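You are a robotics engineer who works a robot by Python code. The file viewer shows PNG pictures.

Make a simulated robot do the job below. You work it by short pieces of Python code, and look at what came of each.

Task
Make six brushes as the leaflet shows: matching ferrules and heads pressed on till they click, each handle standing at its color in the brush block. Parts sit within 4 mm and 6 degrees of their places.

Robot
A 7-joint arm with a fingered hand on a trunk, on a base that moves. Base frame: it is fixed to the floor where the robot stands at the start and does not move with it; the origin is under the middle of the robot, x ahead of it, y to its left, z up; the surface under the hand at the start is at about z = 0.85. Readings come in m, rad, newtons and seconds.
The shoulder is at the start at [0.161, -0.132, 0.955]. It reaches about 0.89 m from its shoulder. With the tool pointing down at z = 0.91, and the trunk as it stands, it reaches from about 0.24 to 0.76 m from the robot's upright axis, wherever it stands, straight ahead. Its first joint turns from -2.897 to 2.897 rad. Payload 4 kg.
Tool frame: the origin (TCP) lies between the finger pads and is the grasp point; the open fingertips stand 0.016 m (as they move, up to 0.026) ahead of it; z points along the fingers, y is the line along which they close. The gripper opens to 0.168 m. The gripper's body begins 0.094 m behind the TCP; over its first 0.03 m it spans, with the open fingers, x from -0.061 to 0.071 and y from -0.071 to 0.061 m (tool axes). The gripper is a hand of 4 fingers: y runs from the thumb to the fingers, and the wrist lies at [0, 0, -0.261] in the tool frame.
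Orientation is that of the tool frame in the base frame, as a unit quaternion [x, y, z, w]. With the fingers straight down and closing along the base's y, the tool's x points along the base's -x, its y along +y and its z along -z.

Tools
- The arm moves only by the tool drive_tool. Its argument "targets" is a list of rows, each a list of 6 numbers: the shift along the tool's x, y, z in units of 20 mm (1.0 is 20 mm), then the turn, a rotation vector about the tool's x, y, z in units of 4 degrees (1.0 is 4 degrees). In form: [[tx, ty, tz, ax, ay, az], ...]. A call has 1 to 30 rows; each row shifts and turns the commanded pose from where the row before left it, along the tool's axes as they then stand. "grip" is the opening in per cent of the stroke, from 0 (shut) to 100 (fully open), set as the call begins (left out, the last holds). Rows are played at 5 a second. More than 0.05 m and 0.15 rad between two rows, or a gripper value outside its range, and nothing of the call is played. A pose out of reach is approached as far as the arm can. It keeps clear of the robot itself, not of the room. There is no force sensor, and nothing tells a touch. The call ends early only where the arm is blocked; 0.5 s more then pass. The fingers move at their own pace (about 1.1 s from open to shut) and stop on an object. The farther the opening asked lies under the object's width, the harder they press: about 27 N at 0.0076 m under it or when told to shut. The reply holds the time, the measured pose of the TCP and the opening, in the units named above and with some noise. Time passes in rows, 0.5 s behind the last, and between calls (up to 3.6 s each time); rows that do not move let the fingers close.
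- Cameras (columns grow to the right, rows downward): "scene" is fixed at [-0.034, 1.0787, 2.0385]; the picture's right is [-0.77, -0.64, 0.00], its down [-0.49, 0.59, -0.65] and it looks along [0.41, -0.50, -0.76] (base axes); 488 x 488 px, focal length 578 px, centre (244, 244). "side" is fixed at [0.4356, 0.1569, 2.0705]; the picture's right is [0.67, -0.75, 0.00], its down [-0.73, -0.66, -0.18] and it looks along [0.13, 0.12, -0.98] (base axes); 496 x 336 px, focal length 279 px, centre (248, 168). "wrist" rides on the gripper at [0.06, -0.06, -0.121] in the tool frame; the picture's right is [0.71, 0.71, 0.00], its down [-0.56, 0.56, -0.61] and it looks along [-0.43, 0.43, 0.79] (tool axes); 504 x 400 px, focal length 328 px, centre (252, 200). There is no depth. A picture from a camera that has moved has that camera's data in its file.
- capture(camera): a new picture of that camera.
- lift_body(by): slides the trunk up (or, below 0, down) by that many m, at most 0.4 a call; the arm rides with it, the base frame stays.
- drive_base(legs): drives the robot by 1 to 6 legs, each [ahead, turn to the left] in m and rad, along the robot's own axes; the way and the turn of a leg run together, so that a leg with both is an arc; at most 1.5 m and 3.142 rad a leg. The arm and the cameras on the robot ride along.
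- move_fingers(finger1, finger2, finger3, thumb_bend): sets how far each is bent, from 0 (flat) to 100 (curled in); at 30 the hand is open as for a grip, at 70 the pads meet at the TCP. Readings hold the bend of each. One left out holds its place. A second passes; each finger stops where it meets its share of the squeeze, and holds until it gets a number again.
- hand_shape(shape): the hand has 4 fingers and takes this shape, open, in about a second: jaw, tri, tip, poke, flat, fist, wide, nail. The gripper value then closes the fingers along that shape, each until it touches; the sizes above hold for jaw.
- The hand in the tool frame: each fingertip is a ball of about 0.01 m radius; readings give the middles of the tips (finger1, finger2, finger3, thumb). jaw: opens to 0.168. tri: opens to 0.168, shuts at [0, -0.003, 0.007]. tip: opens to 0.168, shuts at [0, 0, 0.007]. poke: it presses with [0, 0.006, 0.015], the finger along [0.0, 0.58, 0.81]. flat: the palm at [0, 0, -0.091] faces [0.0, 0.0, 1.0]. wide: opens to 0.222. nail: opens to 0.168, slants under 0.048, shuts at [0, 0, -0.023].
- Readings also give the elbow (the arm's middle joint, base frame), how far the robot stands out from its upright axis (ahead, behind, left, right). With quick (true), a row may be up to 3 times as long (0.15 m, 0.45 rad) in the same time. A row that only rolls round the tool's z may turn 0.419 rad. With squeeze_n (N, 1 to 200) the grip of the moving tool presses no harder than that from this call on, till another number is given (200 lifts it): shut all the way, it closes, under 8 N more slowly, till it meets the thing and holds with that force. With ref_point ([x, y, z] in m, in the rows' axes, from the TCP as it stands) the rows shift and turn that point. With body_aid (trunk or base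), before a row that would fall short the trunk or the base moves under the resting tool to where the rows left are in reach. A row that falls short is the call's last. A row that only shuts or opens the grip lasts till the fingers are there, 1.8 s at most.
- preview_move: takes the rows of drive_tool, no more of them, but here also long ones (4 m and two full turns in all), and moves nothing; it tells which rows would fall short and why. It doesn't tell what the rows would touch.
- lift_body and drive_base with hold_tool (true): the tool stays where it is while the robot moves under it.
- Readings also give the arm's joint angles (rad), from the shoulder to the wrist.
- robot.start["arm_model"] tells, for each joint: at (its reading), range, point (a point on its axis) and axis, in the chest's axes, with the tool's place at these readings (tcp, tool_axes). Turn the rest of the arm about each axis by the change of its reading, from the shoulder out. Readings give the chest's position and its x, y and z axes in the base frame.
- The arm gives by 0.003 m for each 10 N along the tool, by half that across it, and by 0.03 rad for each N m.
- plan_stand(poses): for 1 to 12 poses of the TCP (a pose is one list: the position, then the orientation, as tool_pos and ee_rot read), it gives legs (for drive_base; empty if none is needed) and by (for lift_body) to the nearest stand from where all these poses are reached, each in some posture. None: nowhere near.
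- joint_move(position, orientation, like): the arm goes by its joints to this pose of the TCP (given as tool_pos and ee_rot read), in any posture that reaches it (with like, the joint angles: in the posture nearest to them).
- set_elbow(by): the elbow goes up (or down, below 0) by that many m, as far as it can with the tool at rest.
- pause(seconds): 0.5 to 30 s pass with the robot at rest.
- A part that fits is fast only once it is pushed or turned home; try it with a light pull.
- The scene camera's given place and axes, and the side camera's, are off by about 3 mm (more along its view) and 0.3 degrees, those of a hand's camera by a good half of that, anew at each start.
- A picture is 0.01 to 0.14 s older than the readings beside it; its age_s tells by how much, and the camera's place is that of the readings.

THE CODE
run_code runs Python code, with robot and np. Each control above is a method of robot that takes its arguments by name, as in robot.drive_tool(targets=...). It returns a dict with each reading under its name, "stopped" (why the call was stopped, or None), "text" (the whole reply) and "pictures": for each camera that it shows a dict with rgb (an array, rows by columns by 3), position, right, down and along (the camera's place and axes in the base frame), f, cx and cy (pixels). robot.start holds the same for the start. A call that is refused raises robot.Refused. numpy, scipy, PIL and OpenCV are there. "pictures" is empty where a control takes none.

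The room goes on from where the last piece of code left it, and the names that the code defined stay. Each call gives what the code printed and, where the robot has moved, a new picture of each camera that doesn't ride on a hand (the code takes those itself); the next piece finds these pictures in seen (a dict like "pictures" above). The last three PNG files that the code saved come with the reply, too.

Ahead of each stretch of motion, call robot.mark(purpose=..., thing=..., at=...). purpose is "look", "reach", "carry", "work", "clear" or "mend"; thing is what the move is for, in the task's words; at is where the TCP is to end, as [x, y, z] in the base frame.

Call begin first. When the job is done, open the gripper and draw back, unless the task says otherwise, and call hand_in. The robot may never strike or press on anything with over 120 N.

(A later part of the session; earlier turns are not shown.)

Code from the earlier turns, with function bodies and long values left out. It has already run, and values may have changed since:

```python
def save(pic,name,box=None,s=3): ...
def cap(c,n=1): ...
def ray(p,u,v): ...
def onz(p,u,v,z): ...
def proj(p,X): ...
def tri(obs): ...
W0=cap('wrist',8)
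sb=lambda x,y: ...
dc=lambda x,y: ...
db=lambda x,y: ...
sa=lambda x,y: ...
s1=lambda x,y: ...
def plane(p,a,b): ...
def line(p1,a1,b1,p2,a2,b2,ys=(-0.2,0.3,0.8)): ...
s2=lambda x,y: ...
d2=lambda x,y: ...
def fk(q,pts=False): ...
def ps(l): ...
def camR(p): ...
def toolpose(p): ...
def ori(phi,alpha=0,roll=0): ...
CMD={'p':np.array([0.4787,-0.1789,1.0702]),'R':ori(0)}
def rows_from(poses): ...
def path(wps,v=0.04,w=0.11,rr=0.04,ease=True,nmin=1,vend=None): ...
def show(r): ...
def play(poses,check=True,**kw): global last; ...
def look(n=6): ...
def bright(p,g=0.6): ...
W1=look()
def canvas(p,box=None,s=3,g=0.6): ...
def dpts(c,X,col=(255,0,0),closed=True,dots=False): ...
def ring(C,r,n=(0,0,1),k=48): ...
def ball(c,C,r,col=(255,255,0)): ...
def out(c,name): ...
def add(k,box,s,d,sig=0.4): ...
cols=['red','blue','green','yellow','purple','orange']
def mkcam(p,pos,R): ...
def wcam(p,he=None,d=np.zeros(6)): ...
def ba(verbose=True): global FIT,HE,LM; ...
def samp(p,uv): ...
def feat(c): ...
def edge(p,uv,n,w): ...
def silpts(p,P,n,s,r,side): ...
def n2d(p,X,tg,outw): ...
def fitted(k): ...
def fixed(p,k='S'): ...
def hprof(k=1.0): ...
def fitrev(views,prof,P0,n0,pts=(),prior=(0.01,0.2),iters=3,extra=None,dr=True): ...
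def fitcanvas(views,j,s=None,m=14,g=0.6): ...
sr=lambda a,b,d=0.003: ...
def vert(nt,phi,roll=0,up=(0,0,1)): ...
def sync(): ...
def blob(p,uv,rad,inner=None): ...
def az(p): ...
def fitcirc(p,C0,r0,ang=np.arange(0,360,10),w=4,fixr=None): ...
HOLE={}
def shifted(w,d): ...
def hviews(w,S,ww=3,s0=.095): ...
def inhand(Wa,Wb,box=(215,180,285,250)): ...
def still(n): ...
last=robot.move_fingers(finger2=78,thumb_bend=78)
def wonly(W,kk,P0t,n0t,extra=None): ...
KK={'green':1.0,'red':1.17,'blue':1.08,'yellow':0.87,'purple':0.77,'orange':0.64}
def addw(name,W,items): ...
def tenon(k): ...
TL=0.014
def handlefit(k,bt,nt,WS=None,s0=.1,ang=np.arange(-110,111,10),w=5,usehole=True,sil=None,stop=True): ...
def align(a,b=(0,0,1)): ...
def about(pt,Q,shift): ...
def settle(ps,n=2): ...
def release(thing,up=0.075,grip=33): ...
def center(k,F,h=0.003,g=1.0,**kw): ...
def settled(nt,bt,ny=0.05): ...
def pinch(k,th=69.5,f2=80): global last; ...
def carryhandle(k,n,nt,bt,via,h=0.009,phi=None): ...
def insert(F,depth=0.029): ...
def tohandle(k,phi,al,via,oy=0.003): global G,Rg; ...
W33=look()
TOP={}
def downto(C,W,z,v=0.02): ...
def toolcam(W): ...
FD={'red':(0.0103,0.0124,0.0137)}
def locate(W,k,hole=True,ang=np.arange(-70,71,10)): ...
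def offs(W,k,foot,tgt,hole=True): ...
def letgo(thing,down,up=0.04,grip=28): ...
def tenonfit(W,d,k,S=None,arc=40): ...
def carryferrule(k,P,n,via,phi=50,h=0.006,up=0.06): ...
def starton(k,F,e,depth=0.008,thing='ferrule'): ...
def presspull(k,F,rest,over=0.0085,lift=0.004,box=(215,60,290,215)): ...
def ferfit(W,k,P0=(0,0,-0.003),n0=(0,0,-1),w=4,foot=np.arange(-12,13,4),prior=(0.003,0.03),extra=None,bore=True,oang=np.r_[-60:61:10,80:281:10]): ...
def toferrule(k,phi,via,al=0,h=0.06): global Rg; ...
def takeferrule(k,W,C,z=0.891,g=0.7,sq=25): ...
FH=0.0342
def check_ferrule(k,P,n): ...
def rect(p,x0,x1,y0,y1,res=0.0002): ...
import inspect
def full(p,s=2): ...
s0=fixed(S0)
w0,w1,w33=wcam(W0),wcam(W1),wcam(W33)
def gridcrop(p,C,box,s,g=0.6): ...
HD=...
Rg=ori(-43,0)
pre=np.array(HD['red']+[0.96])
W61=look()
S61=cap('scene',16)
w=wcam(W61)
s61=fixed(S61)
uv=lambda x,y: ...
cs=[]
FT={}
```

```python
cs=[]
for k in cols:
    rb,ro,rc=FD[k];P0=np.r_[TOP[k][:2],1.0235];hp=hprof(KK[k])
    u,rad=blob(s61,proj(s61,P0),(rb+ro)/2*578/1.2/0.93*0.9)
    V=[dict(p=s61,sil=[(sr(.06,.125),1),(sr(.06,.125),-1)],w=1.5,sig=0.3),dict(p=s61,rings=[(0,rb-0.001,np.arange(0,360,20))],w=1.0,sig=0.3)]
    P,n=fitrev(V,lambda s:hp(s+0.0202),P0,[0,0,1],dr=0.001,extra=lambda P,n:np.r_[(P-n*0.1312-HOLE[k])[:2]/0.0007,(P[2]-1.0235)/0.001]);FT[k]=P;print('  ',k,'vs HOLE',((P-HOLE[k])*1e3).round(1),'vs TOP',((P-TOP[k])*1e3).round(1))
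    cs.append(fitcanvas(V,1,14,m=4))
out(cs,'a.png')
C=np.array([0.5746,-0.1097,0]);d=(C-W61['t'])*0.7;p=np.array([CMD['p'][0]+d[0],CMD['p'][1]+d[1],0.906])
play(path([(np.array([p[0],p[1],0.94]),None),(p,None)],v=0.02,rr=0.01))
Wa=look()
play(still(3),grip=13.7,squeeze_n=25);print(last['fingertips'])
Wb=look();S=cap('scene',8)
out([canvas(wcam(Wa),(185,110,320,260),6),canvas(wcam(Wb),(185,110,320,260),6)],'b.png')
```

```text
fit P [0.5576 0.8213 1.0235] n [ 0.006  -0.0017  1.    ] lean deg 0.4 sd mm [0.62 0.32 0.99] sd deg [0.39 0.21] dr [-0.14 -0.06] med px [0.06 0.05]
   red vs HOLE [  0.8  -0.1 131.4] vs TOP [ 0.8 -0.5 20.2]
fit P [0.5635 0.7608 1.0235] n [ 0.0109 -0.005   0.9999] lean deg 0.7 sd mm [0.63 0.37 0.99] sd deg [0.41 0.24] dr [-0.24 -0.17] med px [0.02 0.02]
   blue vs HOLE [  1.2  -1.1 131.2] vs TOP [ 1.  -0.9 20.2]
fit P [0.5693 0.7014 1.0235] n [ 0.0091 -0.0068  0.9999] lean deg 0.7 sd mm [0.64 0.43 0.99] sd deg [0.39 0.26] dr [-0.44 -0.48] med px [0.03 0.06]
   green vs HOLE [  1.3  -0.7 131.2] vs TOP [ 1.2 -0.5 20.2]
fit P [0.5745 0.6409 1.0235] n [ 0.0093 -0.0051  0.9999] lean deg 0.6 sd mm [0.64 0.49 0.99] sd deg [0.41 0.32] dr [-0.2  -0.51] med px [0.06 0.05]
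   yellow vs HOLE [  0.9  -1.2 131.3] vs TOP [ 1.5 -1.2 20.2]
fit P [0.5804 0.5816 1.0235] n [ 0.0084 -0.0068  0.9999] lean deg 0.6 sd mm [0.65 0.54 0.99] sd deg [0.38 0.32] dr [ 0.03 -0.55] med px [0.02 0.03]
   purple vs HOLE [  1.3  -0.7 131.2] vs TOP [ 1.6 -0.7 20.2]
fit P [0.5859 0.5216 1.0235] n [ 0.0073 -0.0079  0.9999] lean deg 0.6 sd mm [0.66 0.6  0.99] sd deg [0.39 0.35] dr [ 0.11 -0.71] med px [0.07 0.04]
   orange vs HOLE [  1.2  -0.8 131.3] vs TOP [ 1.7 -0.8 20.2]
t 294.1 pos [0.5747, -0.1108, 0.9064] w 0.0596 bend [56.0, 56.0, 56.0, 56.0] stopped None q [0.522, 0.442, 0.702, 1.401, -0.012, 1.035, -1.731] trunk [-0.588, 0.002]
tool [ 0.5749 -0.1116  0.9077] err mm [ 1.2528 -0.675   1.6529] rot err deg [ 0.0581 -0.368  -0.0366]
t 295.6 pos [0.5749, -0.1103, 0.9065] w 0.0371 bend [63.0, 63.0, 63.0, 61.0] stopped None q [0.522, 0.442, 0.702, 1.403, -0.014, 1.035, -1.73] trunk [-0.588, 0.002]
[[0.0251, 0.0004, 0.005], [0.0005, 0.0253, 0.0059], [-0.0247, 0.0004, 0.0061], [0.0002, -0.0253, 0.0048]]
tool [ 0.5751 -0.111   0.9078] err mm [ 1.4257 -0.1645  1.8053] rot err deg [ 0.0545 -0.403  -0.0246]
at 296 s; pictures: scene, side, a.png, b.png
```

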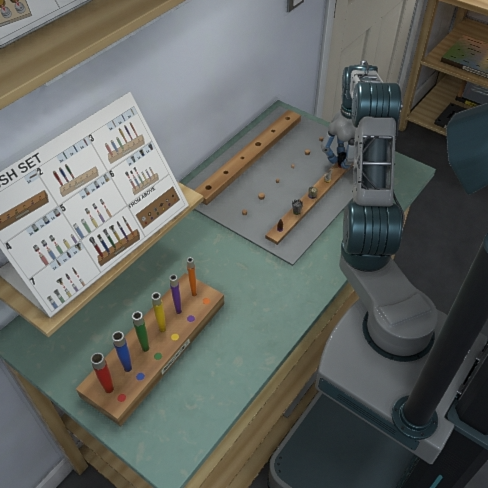

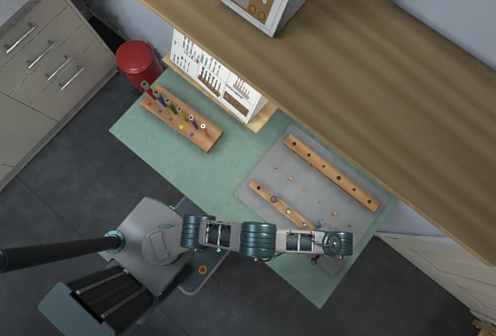

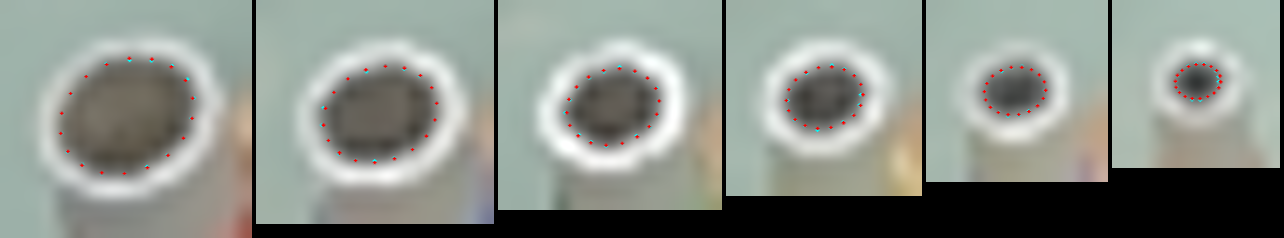

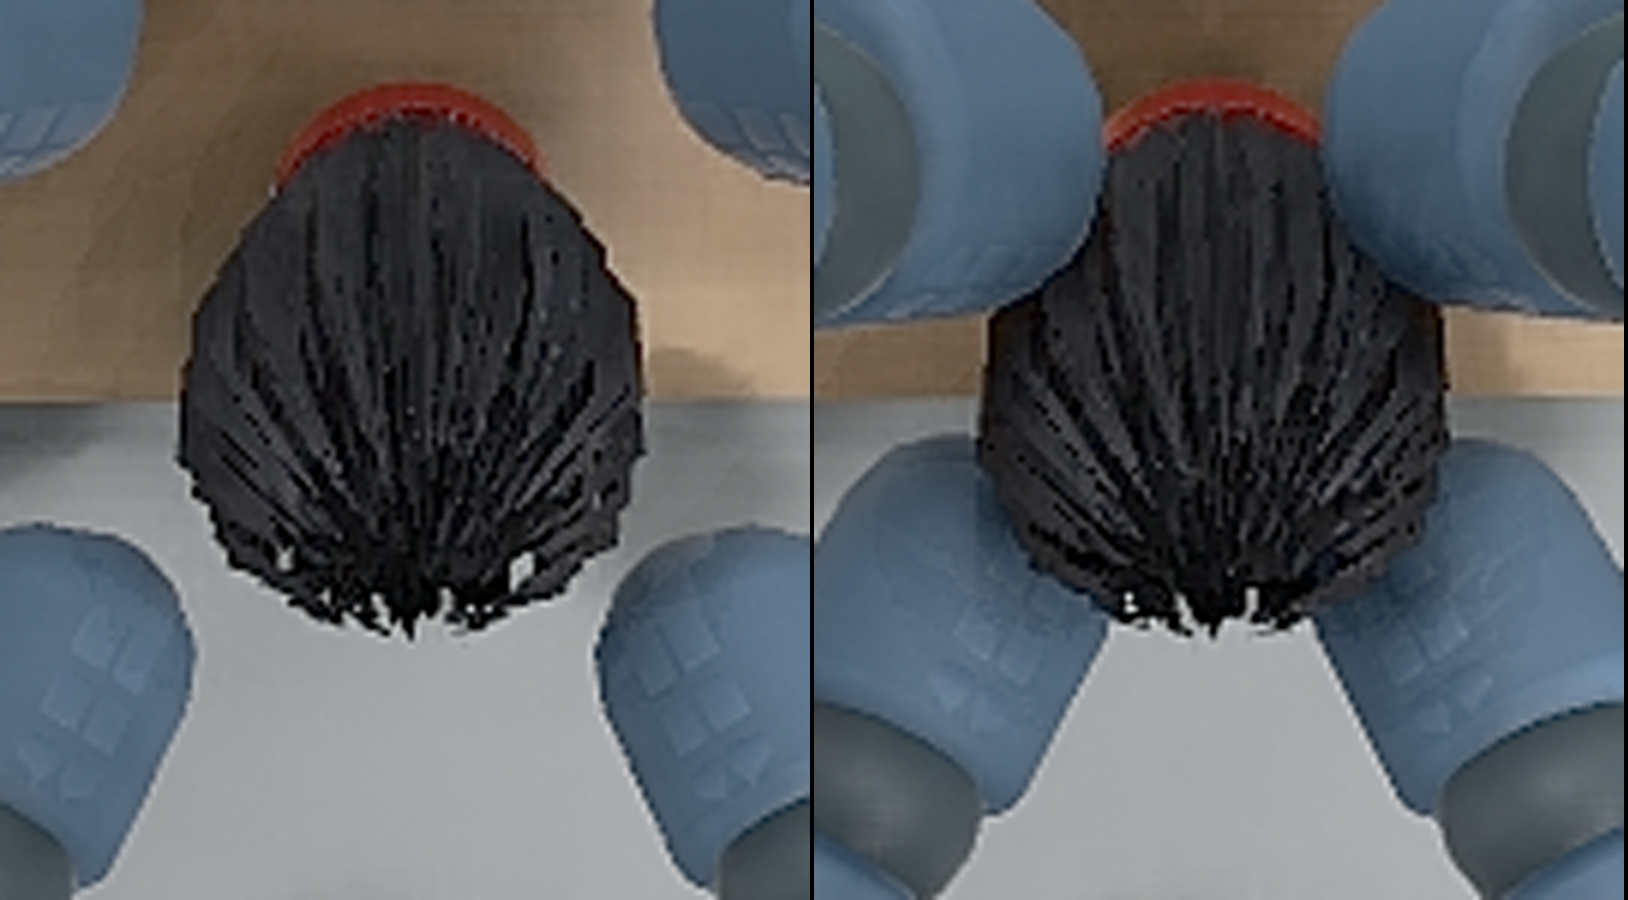

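```python
for k in cols: FT[k]=np.r_[HOLE[k][:2],1.025]
# collar height from the two views (tool poses tied to the commands' difference)
V=[dict(p=wcam(W61),rings=[(0,0.0124,np.arange(-50,51,8))],w=3,sig=0.15),dict(p=wcam(Wa),rings=[(0,0.0124,np.arange(-70,71,8))],w=3,sig=0.15)]
P,n=fitrev(V,lambda s:0*s,[0.5746,-0.1105,0.877],[0,0,1],prior=(0.01,0.005),dr=0.0001)
for z in(0.874,0.876,0.878):
    C,r=fitcirc(wcam(Wa),[0.5746,-0.111,z],0.0124,np.arange(-75,76,6),w=4,fixr=0.003);print(z,C,r,fitcirc.med,(Wa['R'].T@(C-Wa['t'])*1e3).round(1))
    print('  rail far edge',onz(wcam(Wa),185+100/6,110+403/6,z),onz(wcam(W61),130+950/6,40+555/6,z))
def flip(W):
    tc=toolcam(W);R0=np.diag([1,-1,-1.]);return mkcam(W,R0@tc['position'],R0@np.stack([tc['right'],tc['down'],tc['along']],1))
R0=np.diag([1,-1,-1.])
def collar(W,k,zt,ang=np.arange(-48,49,6),r=None,w=4,C0=(0.0009,0.0005)):
    p=flip(W);C,r=fitcirc(p,[C0[0],C0[1],-zt],r or FD[k][1],ang,w=w,fixr=0.00003);print('collar in tool mm',(R0@C*1e3).round(1),'med',round(fitcirc.med,2));collar.c=(p,C,r);return R0@C
for zt in(0.029,0.031,0.033): collar(Wb,'red',zt)
```

```text
fit P [ 0.5742 -0.1099  0.8795] n [-0.0002 -0.0006  1.    ] lean deg 0.0 sd mm [0.5  0.08 1.21] sd deg [0.29 0.29] dr [0.01 0.01] med px [0.17 0.32]
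0.874 [ 0.5778 -0.1098  0.874 ] 0.01323585108168009 0.3680881283029521 [-0.8  3.1 33.7]
  rail far edge [ 0.5951 -0.1387  0.874 ] [ 0.593  -0.0836  0.874 ]
0.876 [ 0.577  -0.1098  0.876 ] 0.013362322737106672 0.4105708949038156 [-0.3  2.6 31.7]
  rail far edge [ 0.5937 -0.1384  0.876 ] [ 0.592  -0.0838  0.876 ]
0.878 [ 0.576  -0.1099  0.878 ] 0.013262901906153948 0.44967334855647656 [ 0.5  1.8 29.7]
  rail far edge [ 0.5923 -0.1381  0.878 ] [ 0.591  -0.0841  0.878 ]
collar in tool mm [ 0.7 -0.3 29. ] med 0.21
collar in tool mm [ 0.1  0.3 31. ] med 0.15
collar in tool mm [-0.6  1.  33. ] med 0.14
at 296 s; pictures: none, as the robot has not moved
```

```python
k='red';Rp=ori(50,0);col=np.array([0.0007,-0.0003,0.029])
hov=FT[k]+[0,0,0.021]-Rp@col-[0.001,0,0]
robot.mark(purpose='carry',thing='red head',at=(FT[k]-Rp@col).tolist())
p0=CMD['p'].copy()
ps=path([(p0+[0,0,0.085],None),(np.array([0.53,0.2,1.07]),ori(-5,0)),(np.array([0.52,0.66,1.10]),ori(42,0)),(hov+[-0.004,-0.004,0.025],Rp),(hov,Rp)],rr=0.04)
play(settle(ps,3));print(last['fingertips'])
W62=look();S62=cap('scene',16)
w=wcam(W62);s=fixed(S62);u=proj(s,FT[k])
out([canvas(w,(195,50,310,260),6),canvas(s,(u[0]-30,u[1]-50,u[0]+30,u[1]+30),14)],'a.png')
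print(inhand(Wb,W62,(225,170,280,215)))
```

```text
t 302.1 pos [0.5567, 0.8234, 1.0749] w 0.0366 bend [63.0, 64.0, 64.0, 62.0] stopped None q [-0.822, -0.002, 0.66, 0.876, -0.086, 1.606, -1.491] trunk [-0.588, 0.002]
t 302.8 pos [0.5568, 0.8232, 1.075] w 0.0364 bend [63.0, 64.0, 64.0, 62.0] stopped None q [-0.822, -0.002, 0.656, 0.88, -0.082, 1.604, -1.494] trunk [-0.588, 0.002]
[[0.0241, 0.0005, 0.0051], [0.0, 0.0234, 0.0046], [-0.0231, 0.0001, 0.0047], [0.0008, -0.0241, 0.0045]]
tool [0.556  0.8233 1.0762] err mm [-0.0307  1.1159  1.2219] rot err deg [-0.0431 -0.1127 -0.1435]
[ 4.32 10.94]
at 303 s; pictures: scene, side, a.png
```

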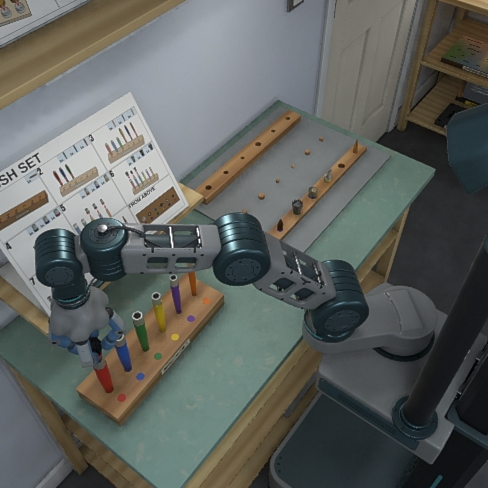

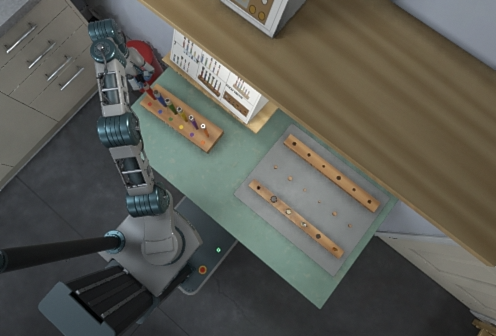

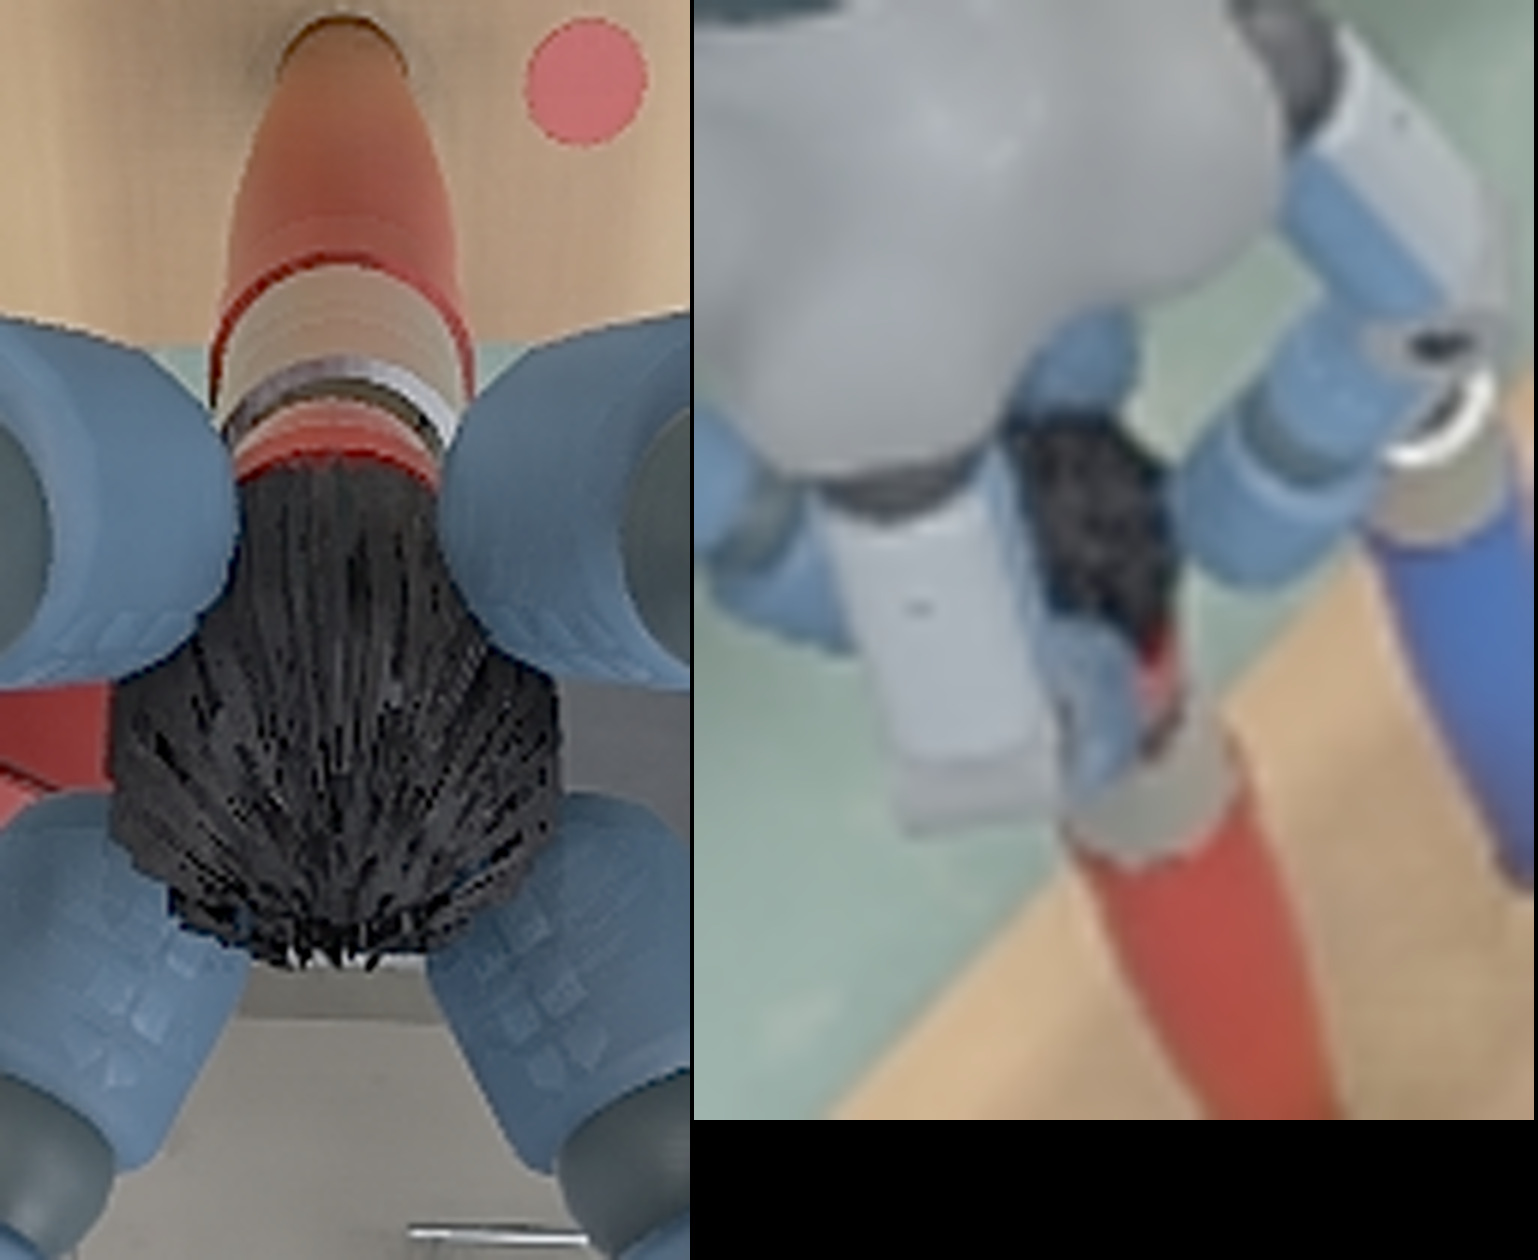

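```python
W63=look()
out([canvas(Wb,(210,90,295,220),7),canvas(W62,(210,90,295,220),7),canvas(W63,(210,90,295,220),7)],'a.png')
out([canvas(W63,(222,85,282,140),22)],'b.png')
d=locate(W63,'red')
```

```text
tool [0.556  0.8233 1.0762] err mm [-0.0307  1.1159  1.2219] rot err deg [-0.0431 -0.1127 -0.1435]
dot [ 1.1 -0.8  0. ] r 8.95 med 0.05 hole [-0.1  0.3  0. ] r 9.61 med 0.05
at 303 s; pictures: a.png, b.png
```

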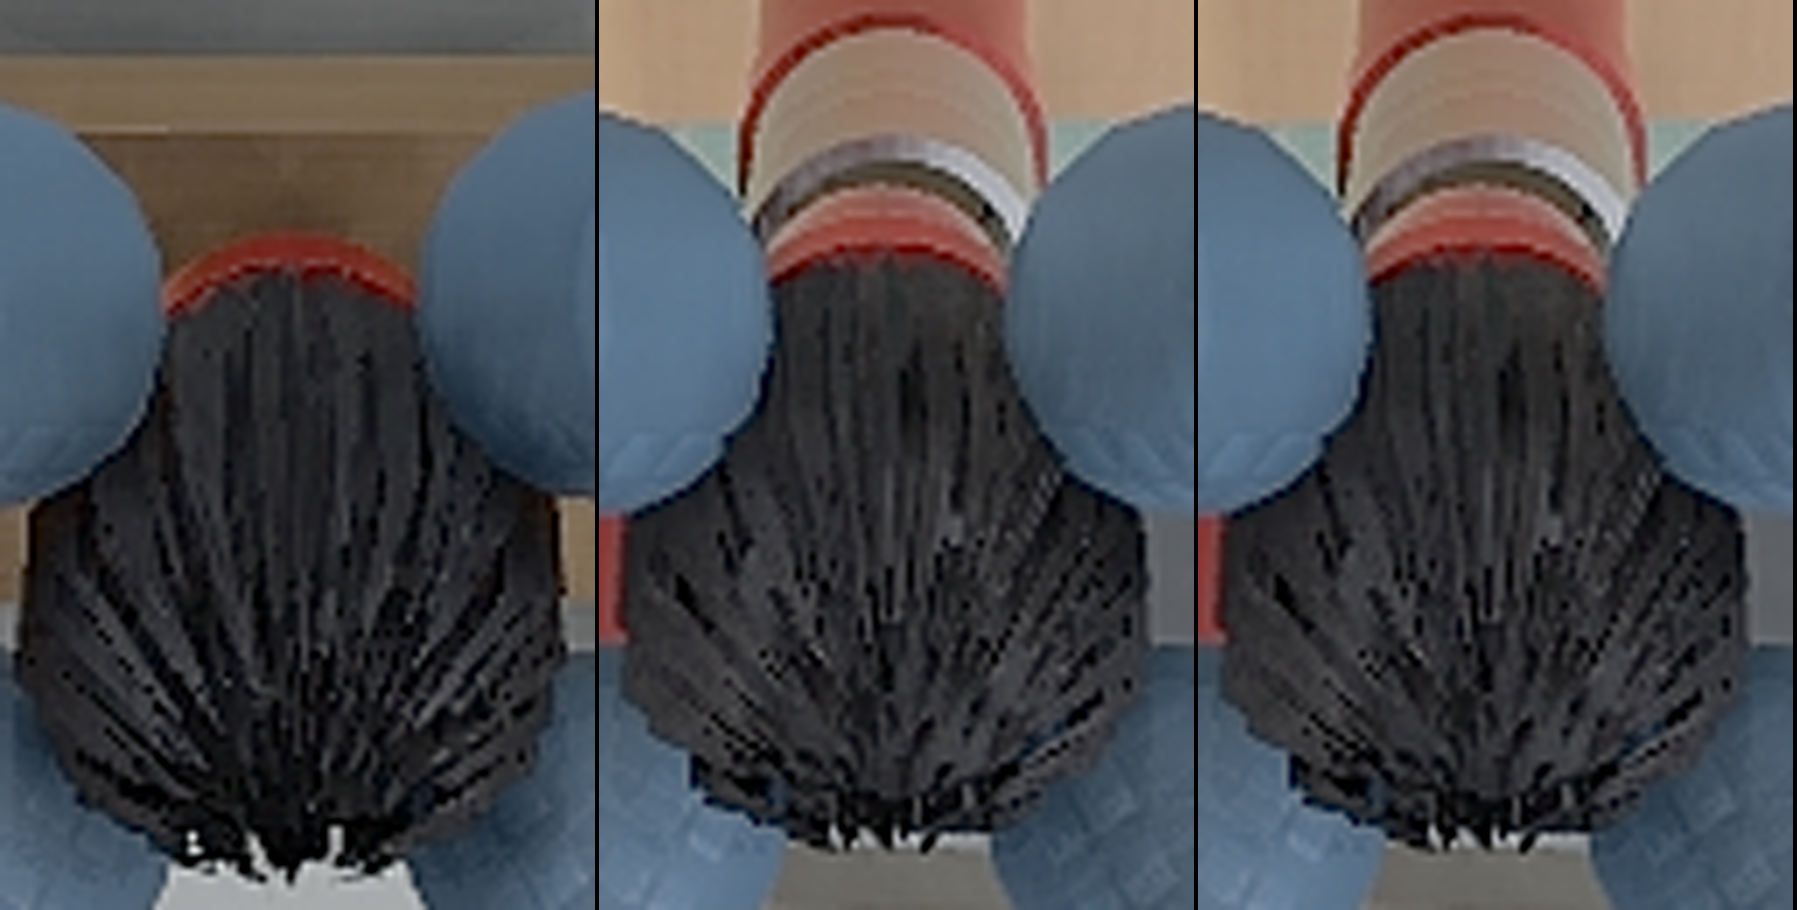

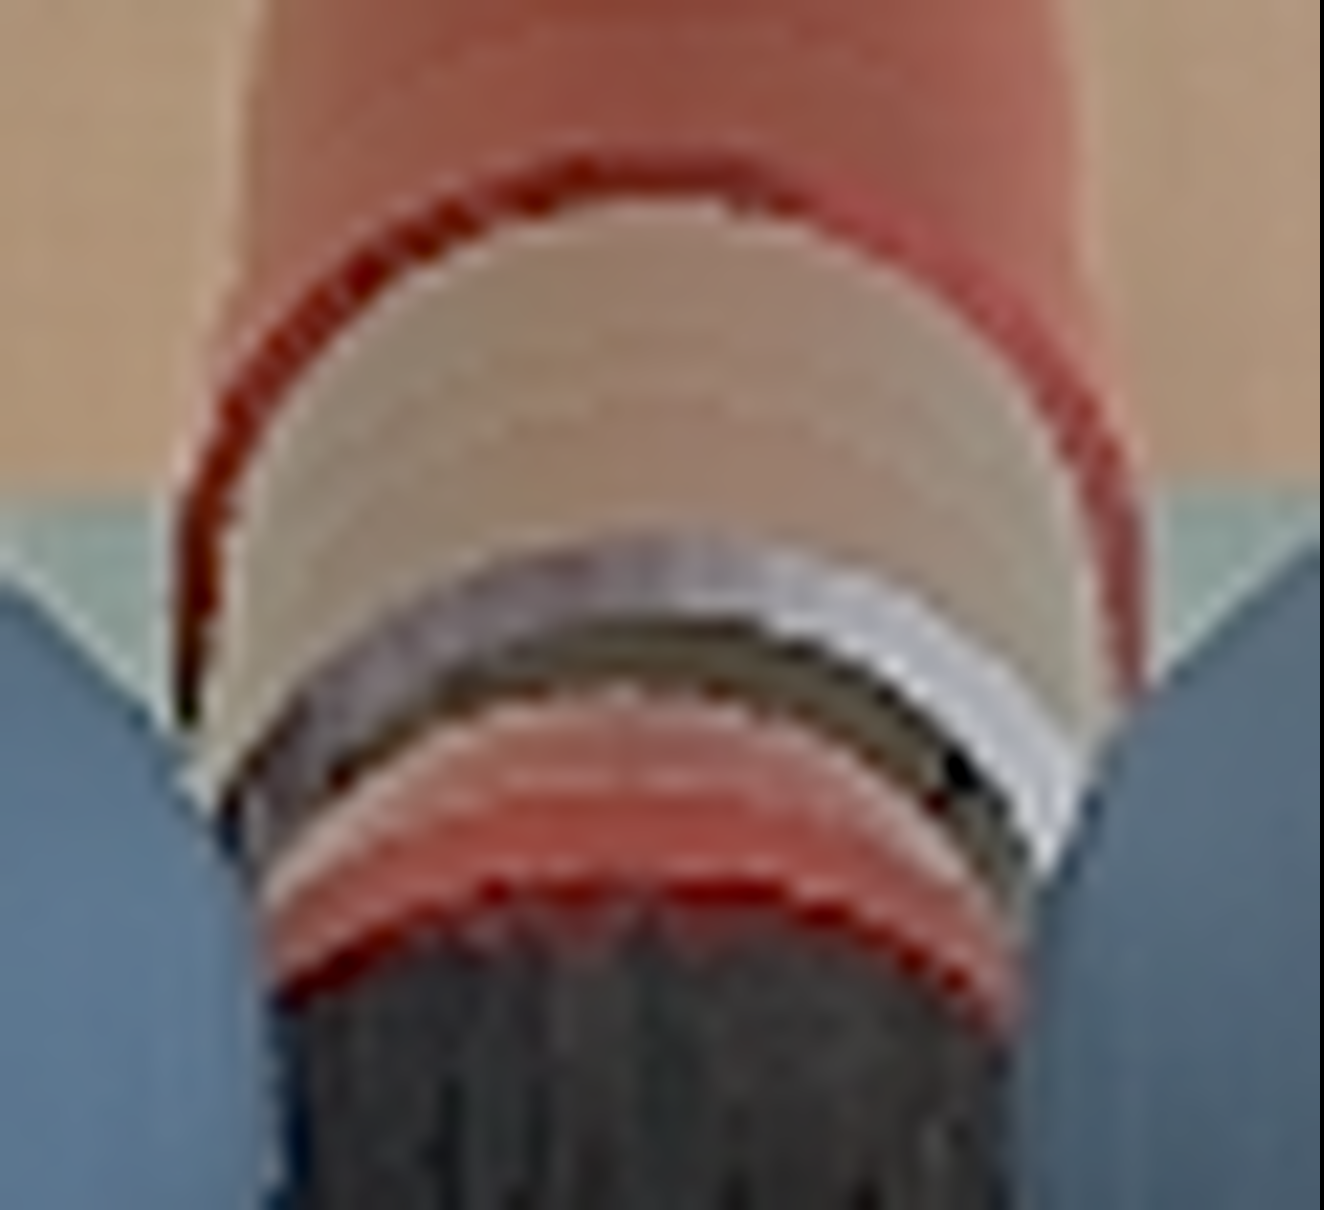

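```python
def mouth(W,k,d,arc=45,show=True):
    rb,ro,rc=FD[k];hp=hprof(KK[k]);w=shifted(wcam(W),d)
    V=[dict(p=w,sil=[(sr(.07,.125,.004),1),(sr(.07,.125,.004),-1)],w=3),dict(p=w,rings=[(0,rb,np.arange(-arc,arc+1,6)),(0,ro,np.arange(-arc,arc+1,6))],w=2,sig=0.3)]
    P,n=fitrev(V,lambda s:hp(s+0.0212),FT[k],[0,0,1],dr=0.0002,extra=lambda P,n:np.r_[(P-n*0.1322-HOLE[k])[:2]/0.0005,(P[2]-FT[k][2])/0.0004])
    print('mouth - FT mm',((P-FT[k])*1e3).round(1));return P,n,fitcanvas(V,1,14,m=10)
T,nn,c=mouth(W63,'red',d)
p=flip(W63)
for zt in(0.030,0.0316,0.033): 
    C,r=fitcirc(p,[0.0007,0.0003,-zt],0.0124,np.arange(-42,43,6),w=1.5,fixr=0.00003);print('collar',(R0@C*1e3).round(1),fitcirc.med)
c2=canvas(p,(222,100,282,140),14);dpts(c2,ring(C,r),(0,255,0))
for zt in(0.040,0.042,0.044,0.046): 
    C,r=fitcirc(p,[0.0007,0.0003,-zt],0.010,np.arange(-54,55,6),w=2,fixr=0.00003);print('stem end',(R0@C*1e3).round(1),fitcirc.med,'vs mouth',((W63['t']+d+W63['R']@R0@C-T)*1e3).round(1))
dpts(c2,ring(C,r),(0,255,255));out([c,c2],'a.png')
```

```text
fit P [0.5568 0.8211 1.025 ] n [-0.0018 -0.0021  1.    ] lean deg 0.2 sd mm [0.08 0.26 0.4 ] sd deg [0.07 0.24] dr [ 0.67 -0.05] med px [0.26 0.08]
mouth - FT mm [-0.1 -0.4 -0. ]
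collar [ 1.2 -1.5 30. ] 0.11285114477160357
collar [ 0.7 -1.1 31.6] 0.10876212018516183
collar [ 0.2 -0.7 33. ] 0.1087904041212134
stem end [-0.1 -0.1 40. ] 0.2932362629949946 vs mouth [ 0.6  1.4 11.3]
stem end [-0.7  0.5 42. ] 0.29974251400637064 vs mouth [0.5 2.3 9.3]
stem end [ 1.8 -1.9 44. ] 0.0651619334606087 vs mouth [ 0.8 -1.2  7.3]
stem end [ 1.1 -1.6 46. ] 0.10797874527753869 vs mouth [ 0.9 -0.5  5.3]
at 303 s; pictures: a.png
```

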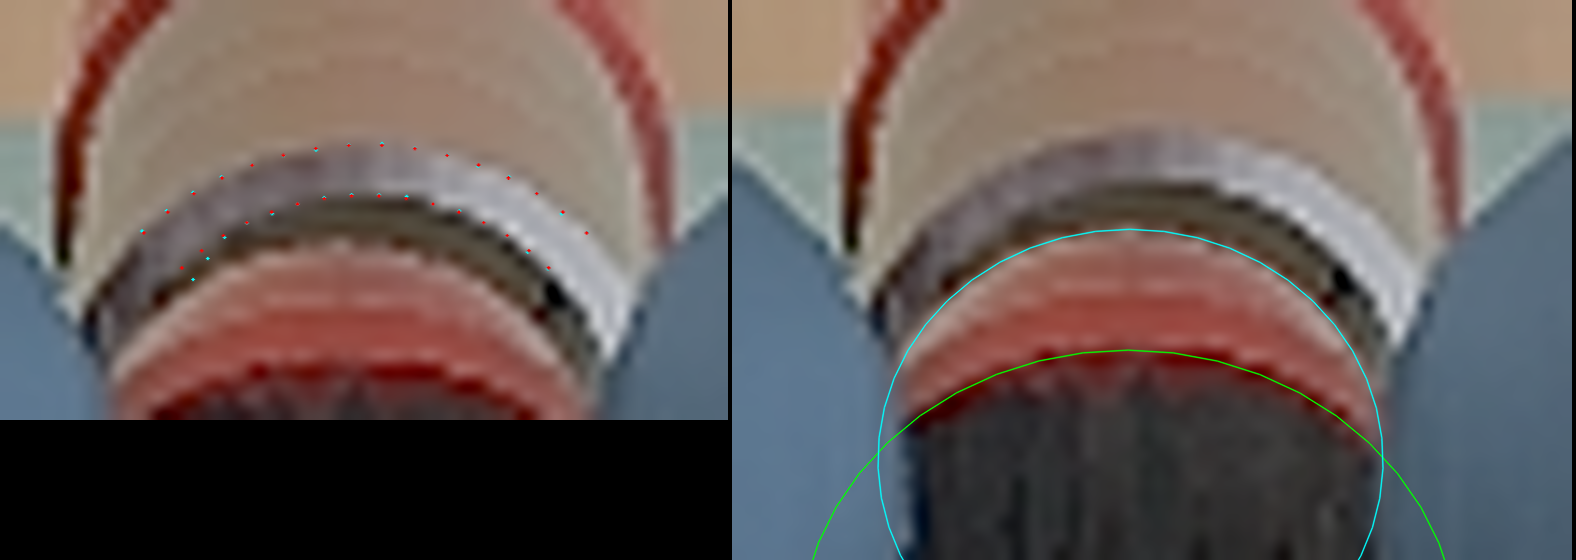

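```python
BX=(212,70,292,220)
def starthead(k,W0_,e,depth=0.007):
    R=CMD['R'].copy();p1=CMD['p']-[e[0],e[1],max(e[2]-0.003,0.001)];p2=CMD['p']-[e[0],e[1],e[2]+depth]
    robot.mark(purpose='work',thing=k+' head',at=(p2-[0,0,0.007]).tolist())
    play([(p1,R)]+[(p1+(p2-p1)*t,R) for t in(0.1,0.3,0.55,0.8,1)]);print(last['fingertips'])
    W=look();d=locate(W,k,False);print('tool vs FT',((W['t']+d-FT[k])*1e3).round(1))
    out([canvas(W0_,BX,7),canvas(W,BX,7)],'a.png');return W
W64=starthead('red',W63,np.array([0.0009,-0.0003,0.0048]))
```

```text
t 304.5 pos [0.5559, 0.823, 1.0654] w 0.0364 bend [64.0, 64.0, 64.0, 62.0] stopped None q [-0.895, 0.126, 0.661, 0.908, -0.251, 1.569, -1.379] trunk [-0.588, 0.002]
[[0.0241, 0.0005, 0.0051], [0.0, 0.0234, 0.0046], [-0.0231, 0.0001, 0.0047], [0.0008, -0.0241, 0.0045]]
tool [0.5576 0.8222 1.0665] err mm [ 2.4322 -0.2454  3.3035] rot err deg [ 0.2147 -0.1242 -0.1021]
dot [0.  0.2 0. ] r 9.00 med 0.06
tool vs FT [ 0.8  1.  41.5]
at 304 s; pictures: scene, side, a.png
```

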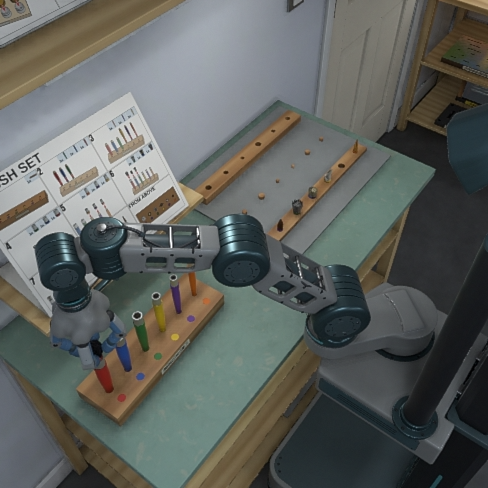

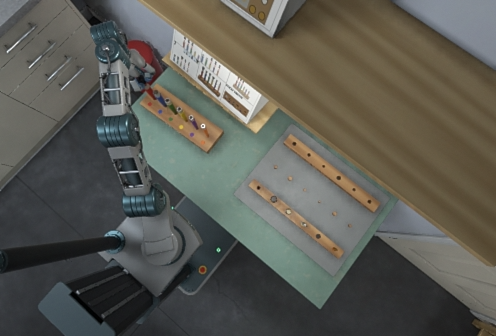

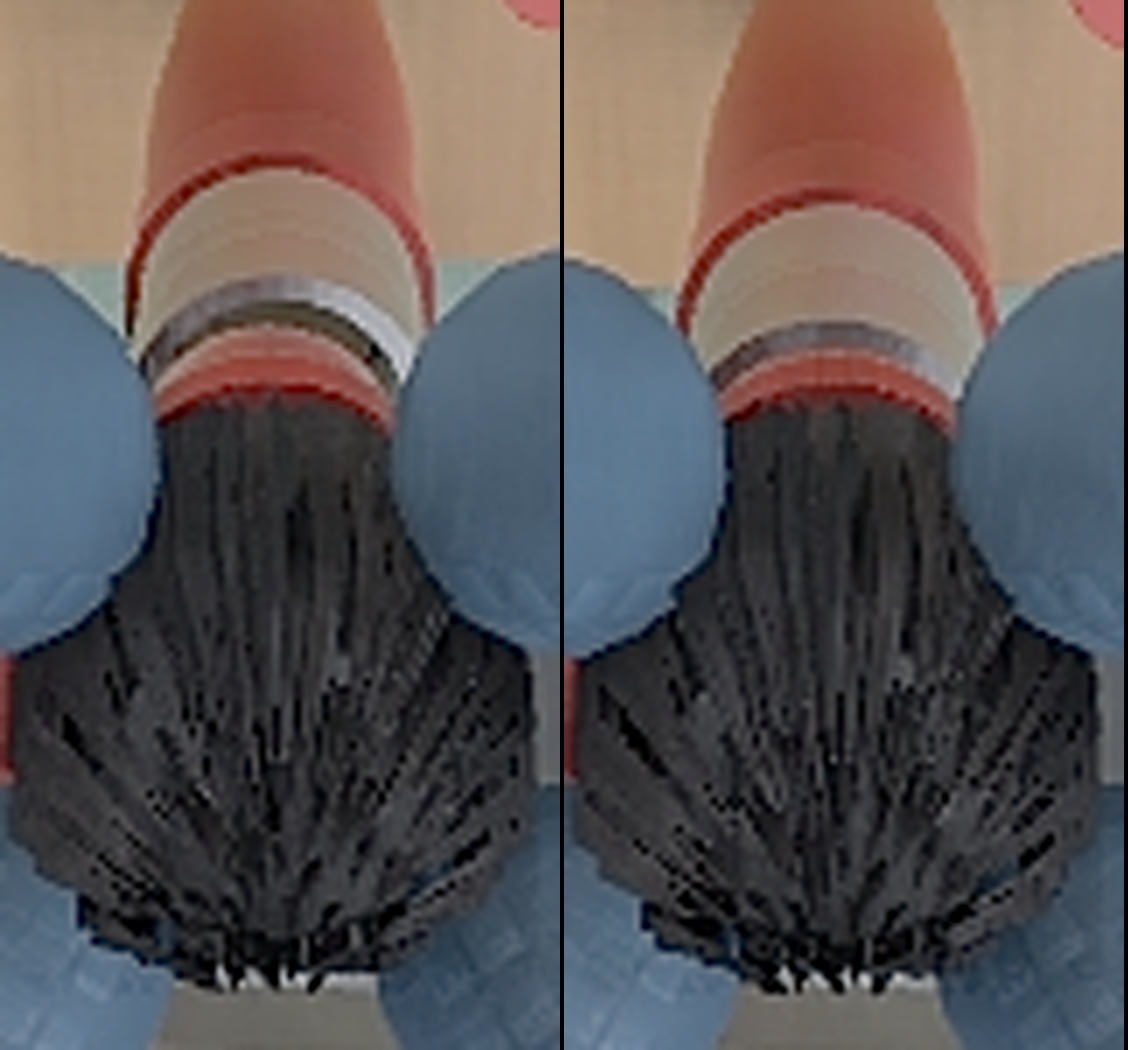

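```python
def presshead(k,Wref,dn):
    R=CMD['R'].copy();p0=CMD['p'].copy()
    play([(p0-[0,0,dn*t],R) for t in(0.25,0.5,0.72,0.9,1,1)]);print(last['fingertips'])
    Wp=look();d=locate(Wp,k,False);print('tool vs FT',((Wp['t']+d-FT[k])*1e3).round(1))
    out([canvas(Wref,BX,7),canvas(Wp,BX,7)],'a.png');return Wp
Wp=presshead('red',W64,0.016)
```

```text
t 305.7 pos [0.5539, 0.8213, 1.0573] w 0.0375 bend [64.0, 64.0, 64.0, 62.0] stopped None q [-1.082, 0.417, 0.716, 0.845, -0.541, 1.566, -1.196] trunk [-0.588, 0.002]
[[0.0241, 0.0005, 0.0051], [0.0, 0.0234, 0.0046], [-0.0231, 0.0001, 0.0047], [-0.0001, -0.0229, 0.0038]]
tool [0.5543 0.8213 1.0599] err mm [-0.89   -1.1275 12.6874] rot err deg [ 0.7085 -0.6053  0.0546]
dot [ 0.8 -1.1  0. ] r 8.97 med 0.04
tool vs FT [-1.8 -1.2 34.9]
at 306 s; pictures: scene, side, a.png
```

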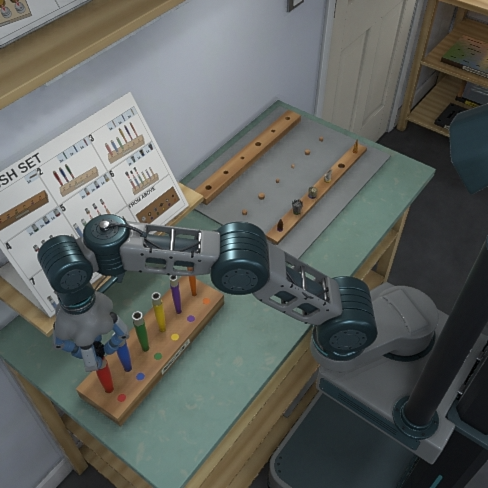

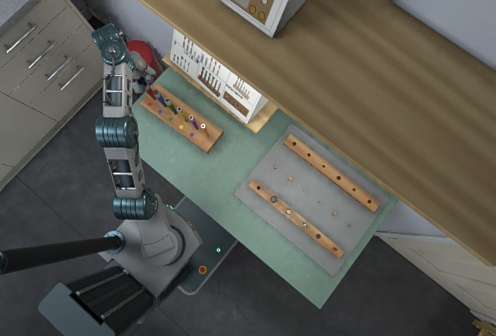

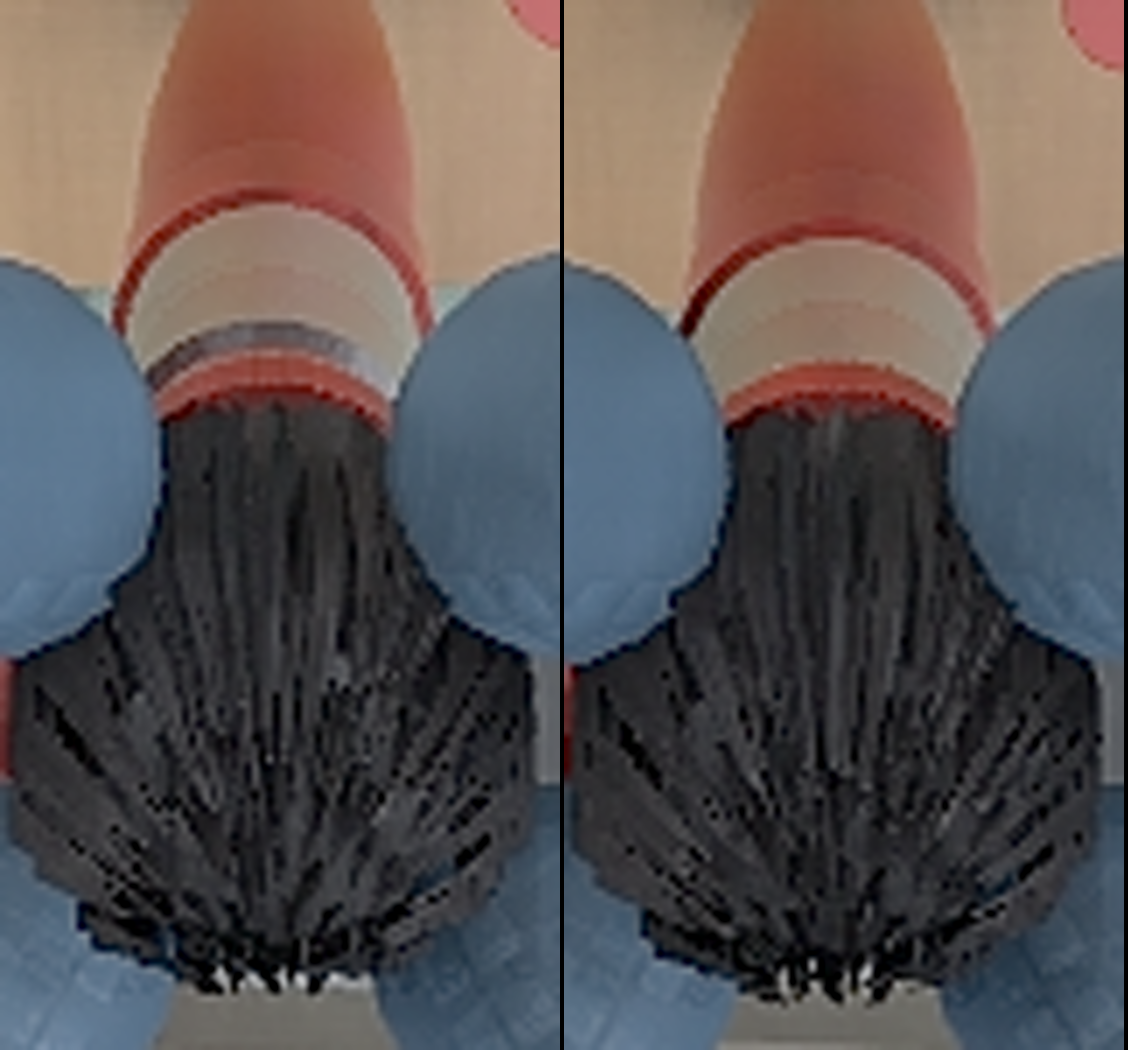

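```python
def pullhead(k,Wp,lift=0.005):
    R=CMD['R'].copy();p0=CMD['p'].copy();up=last['tool_pos'][2]-p0[2]+lift
    play([(p0+[0,0,up*t],R) for t in(0.35,0.75,1)]);print(last['fingertips'])
    Wl=look();d=locate(Wl,k,False);print('tool vs FT',((Wl['t']+d-FT[k])*1e3).round(1))
    out([canvas(Wp,(212,40,292,220),6),canvas(Wl,(212,40,292,220),6)],'a.png');return Wl
Wl=pullhead('red',Wp)
```

```text
t 307.5 pos [0.5563, 0.8228, 1.0621] w 0.037 bend [64.0, 64.0, 64.0, 62.0] stopped None q [-0.927, 0.178, 0.674, 0.894, -0.339, 1.573, -1.314] trunk [-0.588, 0.002]
[[0.0241, 0.0005, 0.0051], [0.0, 0.0234, 0.0046], [-0.0235, -0.0002, 0.0044], [0.0004, -0.0239, 0.0051]]
tool [0.5568 0.8211 1.0635] err mm [ 1.6022 -1.4017  1.1891] rot err deg [ 0.1437 -0.1944 -0.0495]
dot [0.1 1.8 0. ] r 8.94 med 0.06
tool vs FT [ 0.   1.4 38.5]
at 308 s; pictures: scene, side, a.png
```

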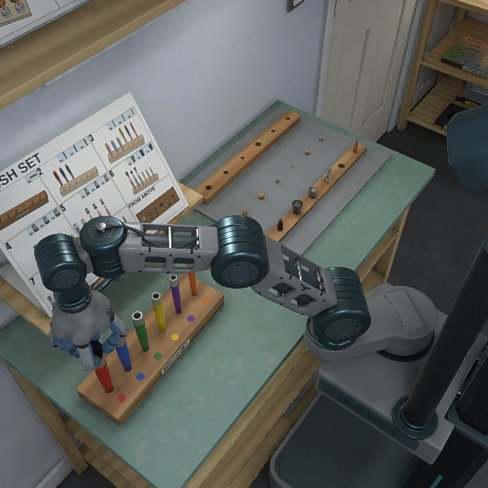

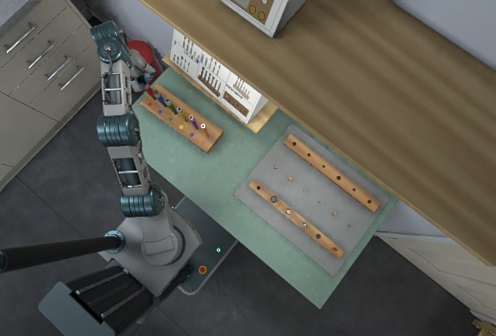

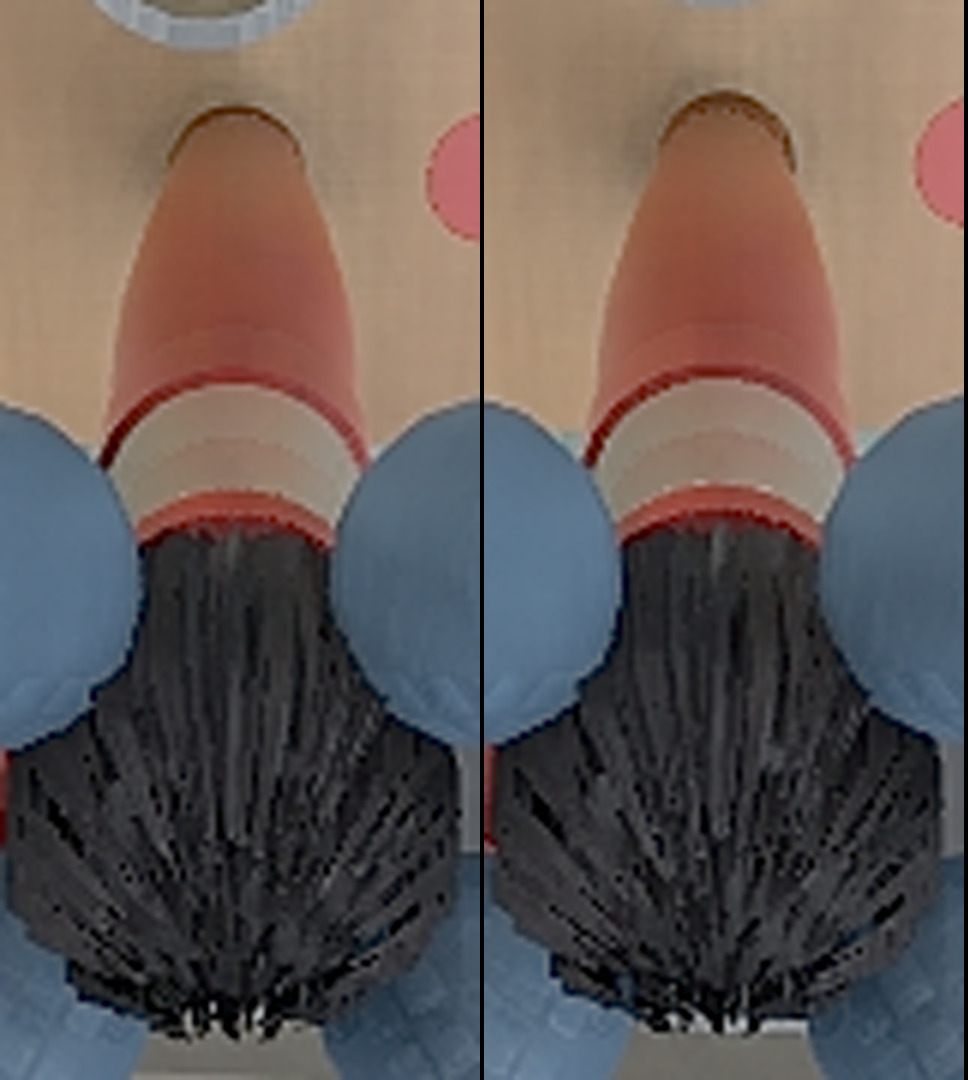

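```python
def tohead(k,via,phi=-43,z=0.95,zg=0.9,grip=28):
    Rg=ori(phi,0);pre=np.array(HD[k]+[z])+[-0.001,0,0]
    robot.mark(purpose='reach',thing=k+' head',at=HD[k]+[zg])
    play(settle(path(via+[(pre+[-0.004,0.03,0.035],Rg),(pre,Rg)],rr=0.05),1),grip=grip)
    W=look();w=wcam(W)
    C,r=fitcirc(w,HD[k]+[0.878],FD[k][1]+0.0005,np.arange(-70,71,7),w=5,fixr=0.0003);C,r=fitcirc(w,C,r,np.arange(-70,71,7),w=2,fixr=0.001);print('collar',C,round(r*1e3,2),round(fitcirc.med,2))
    u=proj(w,C);c=canvas(w,(u[0]-75,u[1]-45,u[0]+75,u[1]+85),8);print(c['box']);dpts(c,ring(C,r));dpts(c,[C+[0,0,h] for h in np.arange(0,0.051,0.01)],(0,255,255),dots=True);out(c,'a.png')
    return W,C
letgo('red head',0.004,up=0.042,grip=35)
W65,C=tohead('blue',[(np.array([0.52,0.72,1.105]),ori(45,0)),(np.array([0.52,0.35,1.07]),ori(5,0))],phi=-43,grip=28)
```

```text
t 308.0 pos [0.557, 0.8231, 1.0583] w 0.037 bend [64.0, 64.0, 64.0, 62.0] stopped None q [-0.935, 0.197, 0.677, 0.901, -0.358, 1.564, -1.306] trunk [-0.588, 0.002]
t 310.5 pos [0.5573, 0.8231, 1.1001] w 0.0589 bend [56.0, 56.0, 56.0, 56.0] stopped None q [-0.805, -0.035, 0.698, 0.721, 0.0, 1.721, -1.56] trunk [-0.588, 0.002]
t 315.6 pos [0.5674, 0.0496, 0.9492] w 0.0473 bend [59.0, 59.0, 59.0, 59.0] stopped None q [0.311, 0.475, 0.251, 1.948, -0.01, 0.941, -1.553] trunk [-0.588, 0.002]
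tool [0.5679 0.0498 0.9505] err mm [1.8501 0.7993 0.4937] rot err deg [ 0.1864 -0.3904 -0.0464]
collar [0.5663 0.0496 0.878 ] 11.29 0.04
[175, 68, 325, 198]
at 316 s; pictures: scene, side, a.png
```

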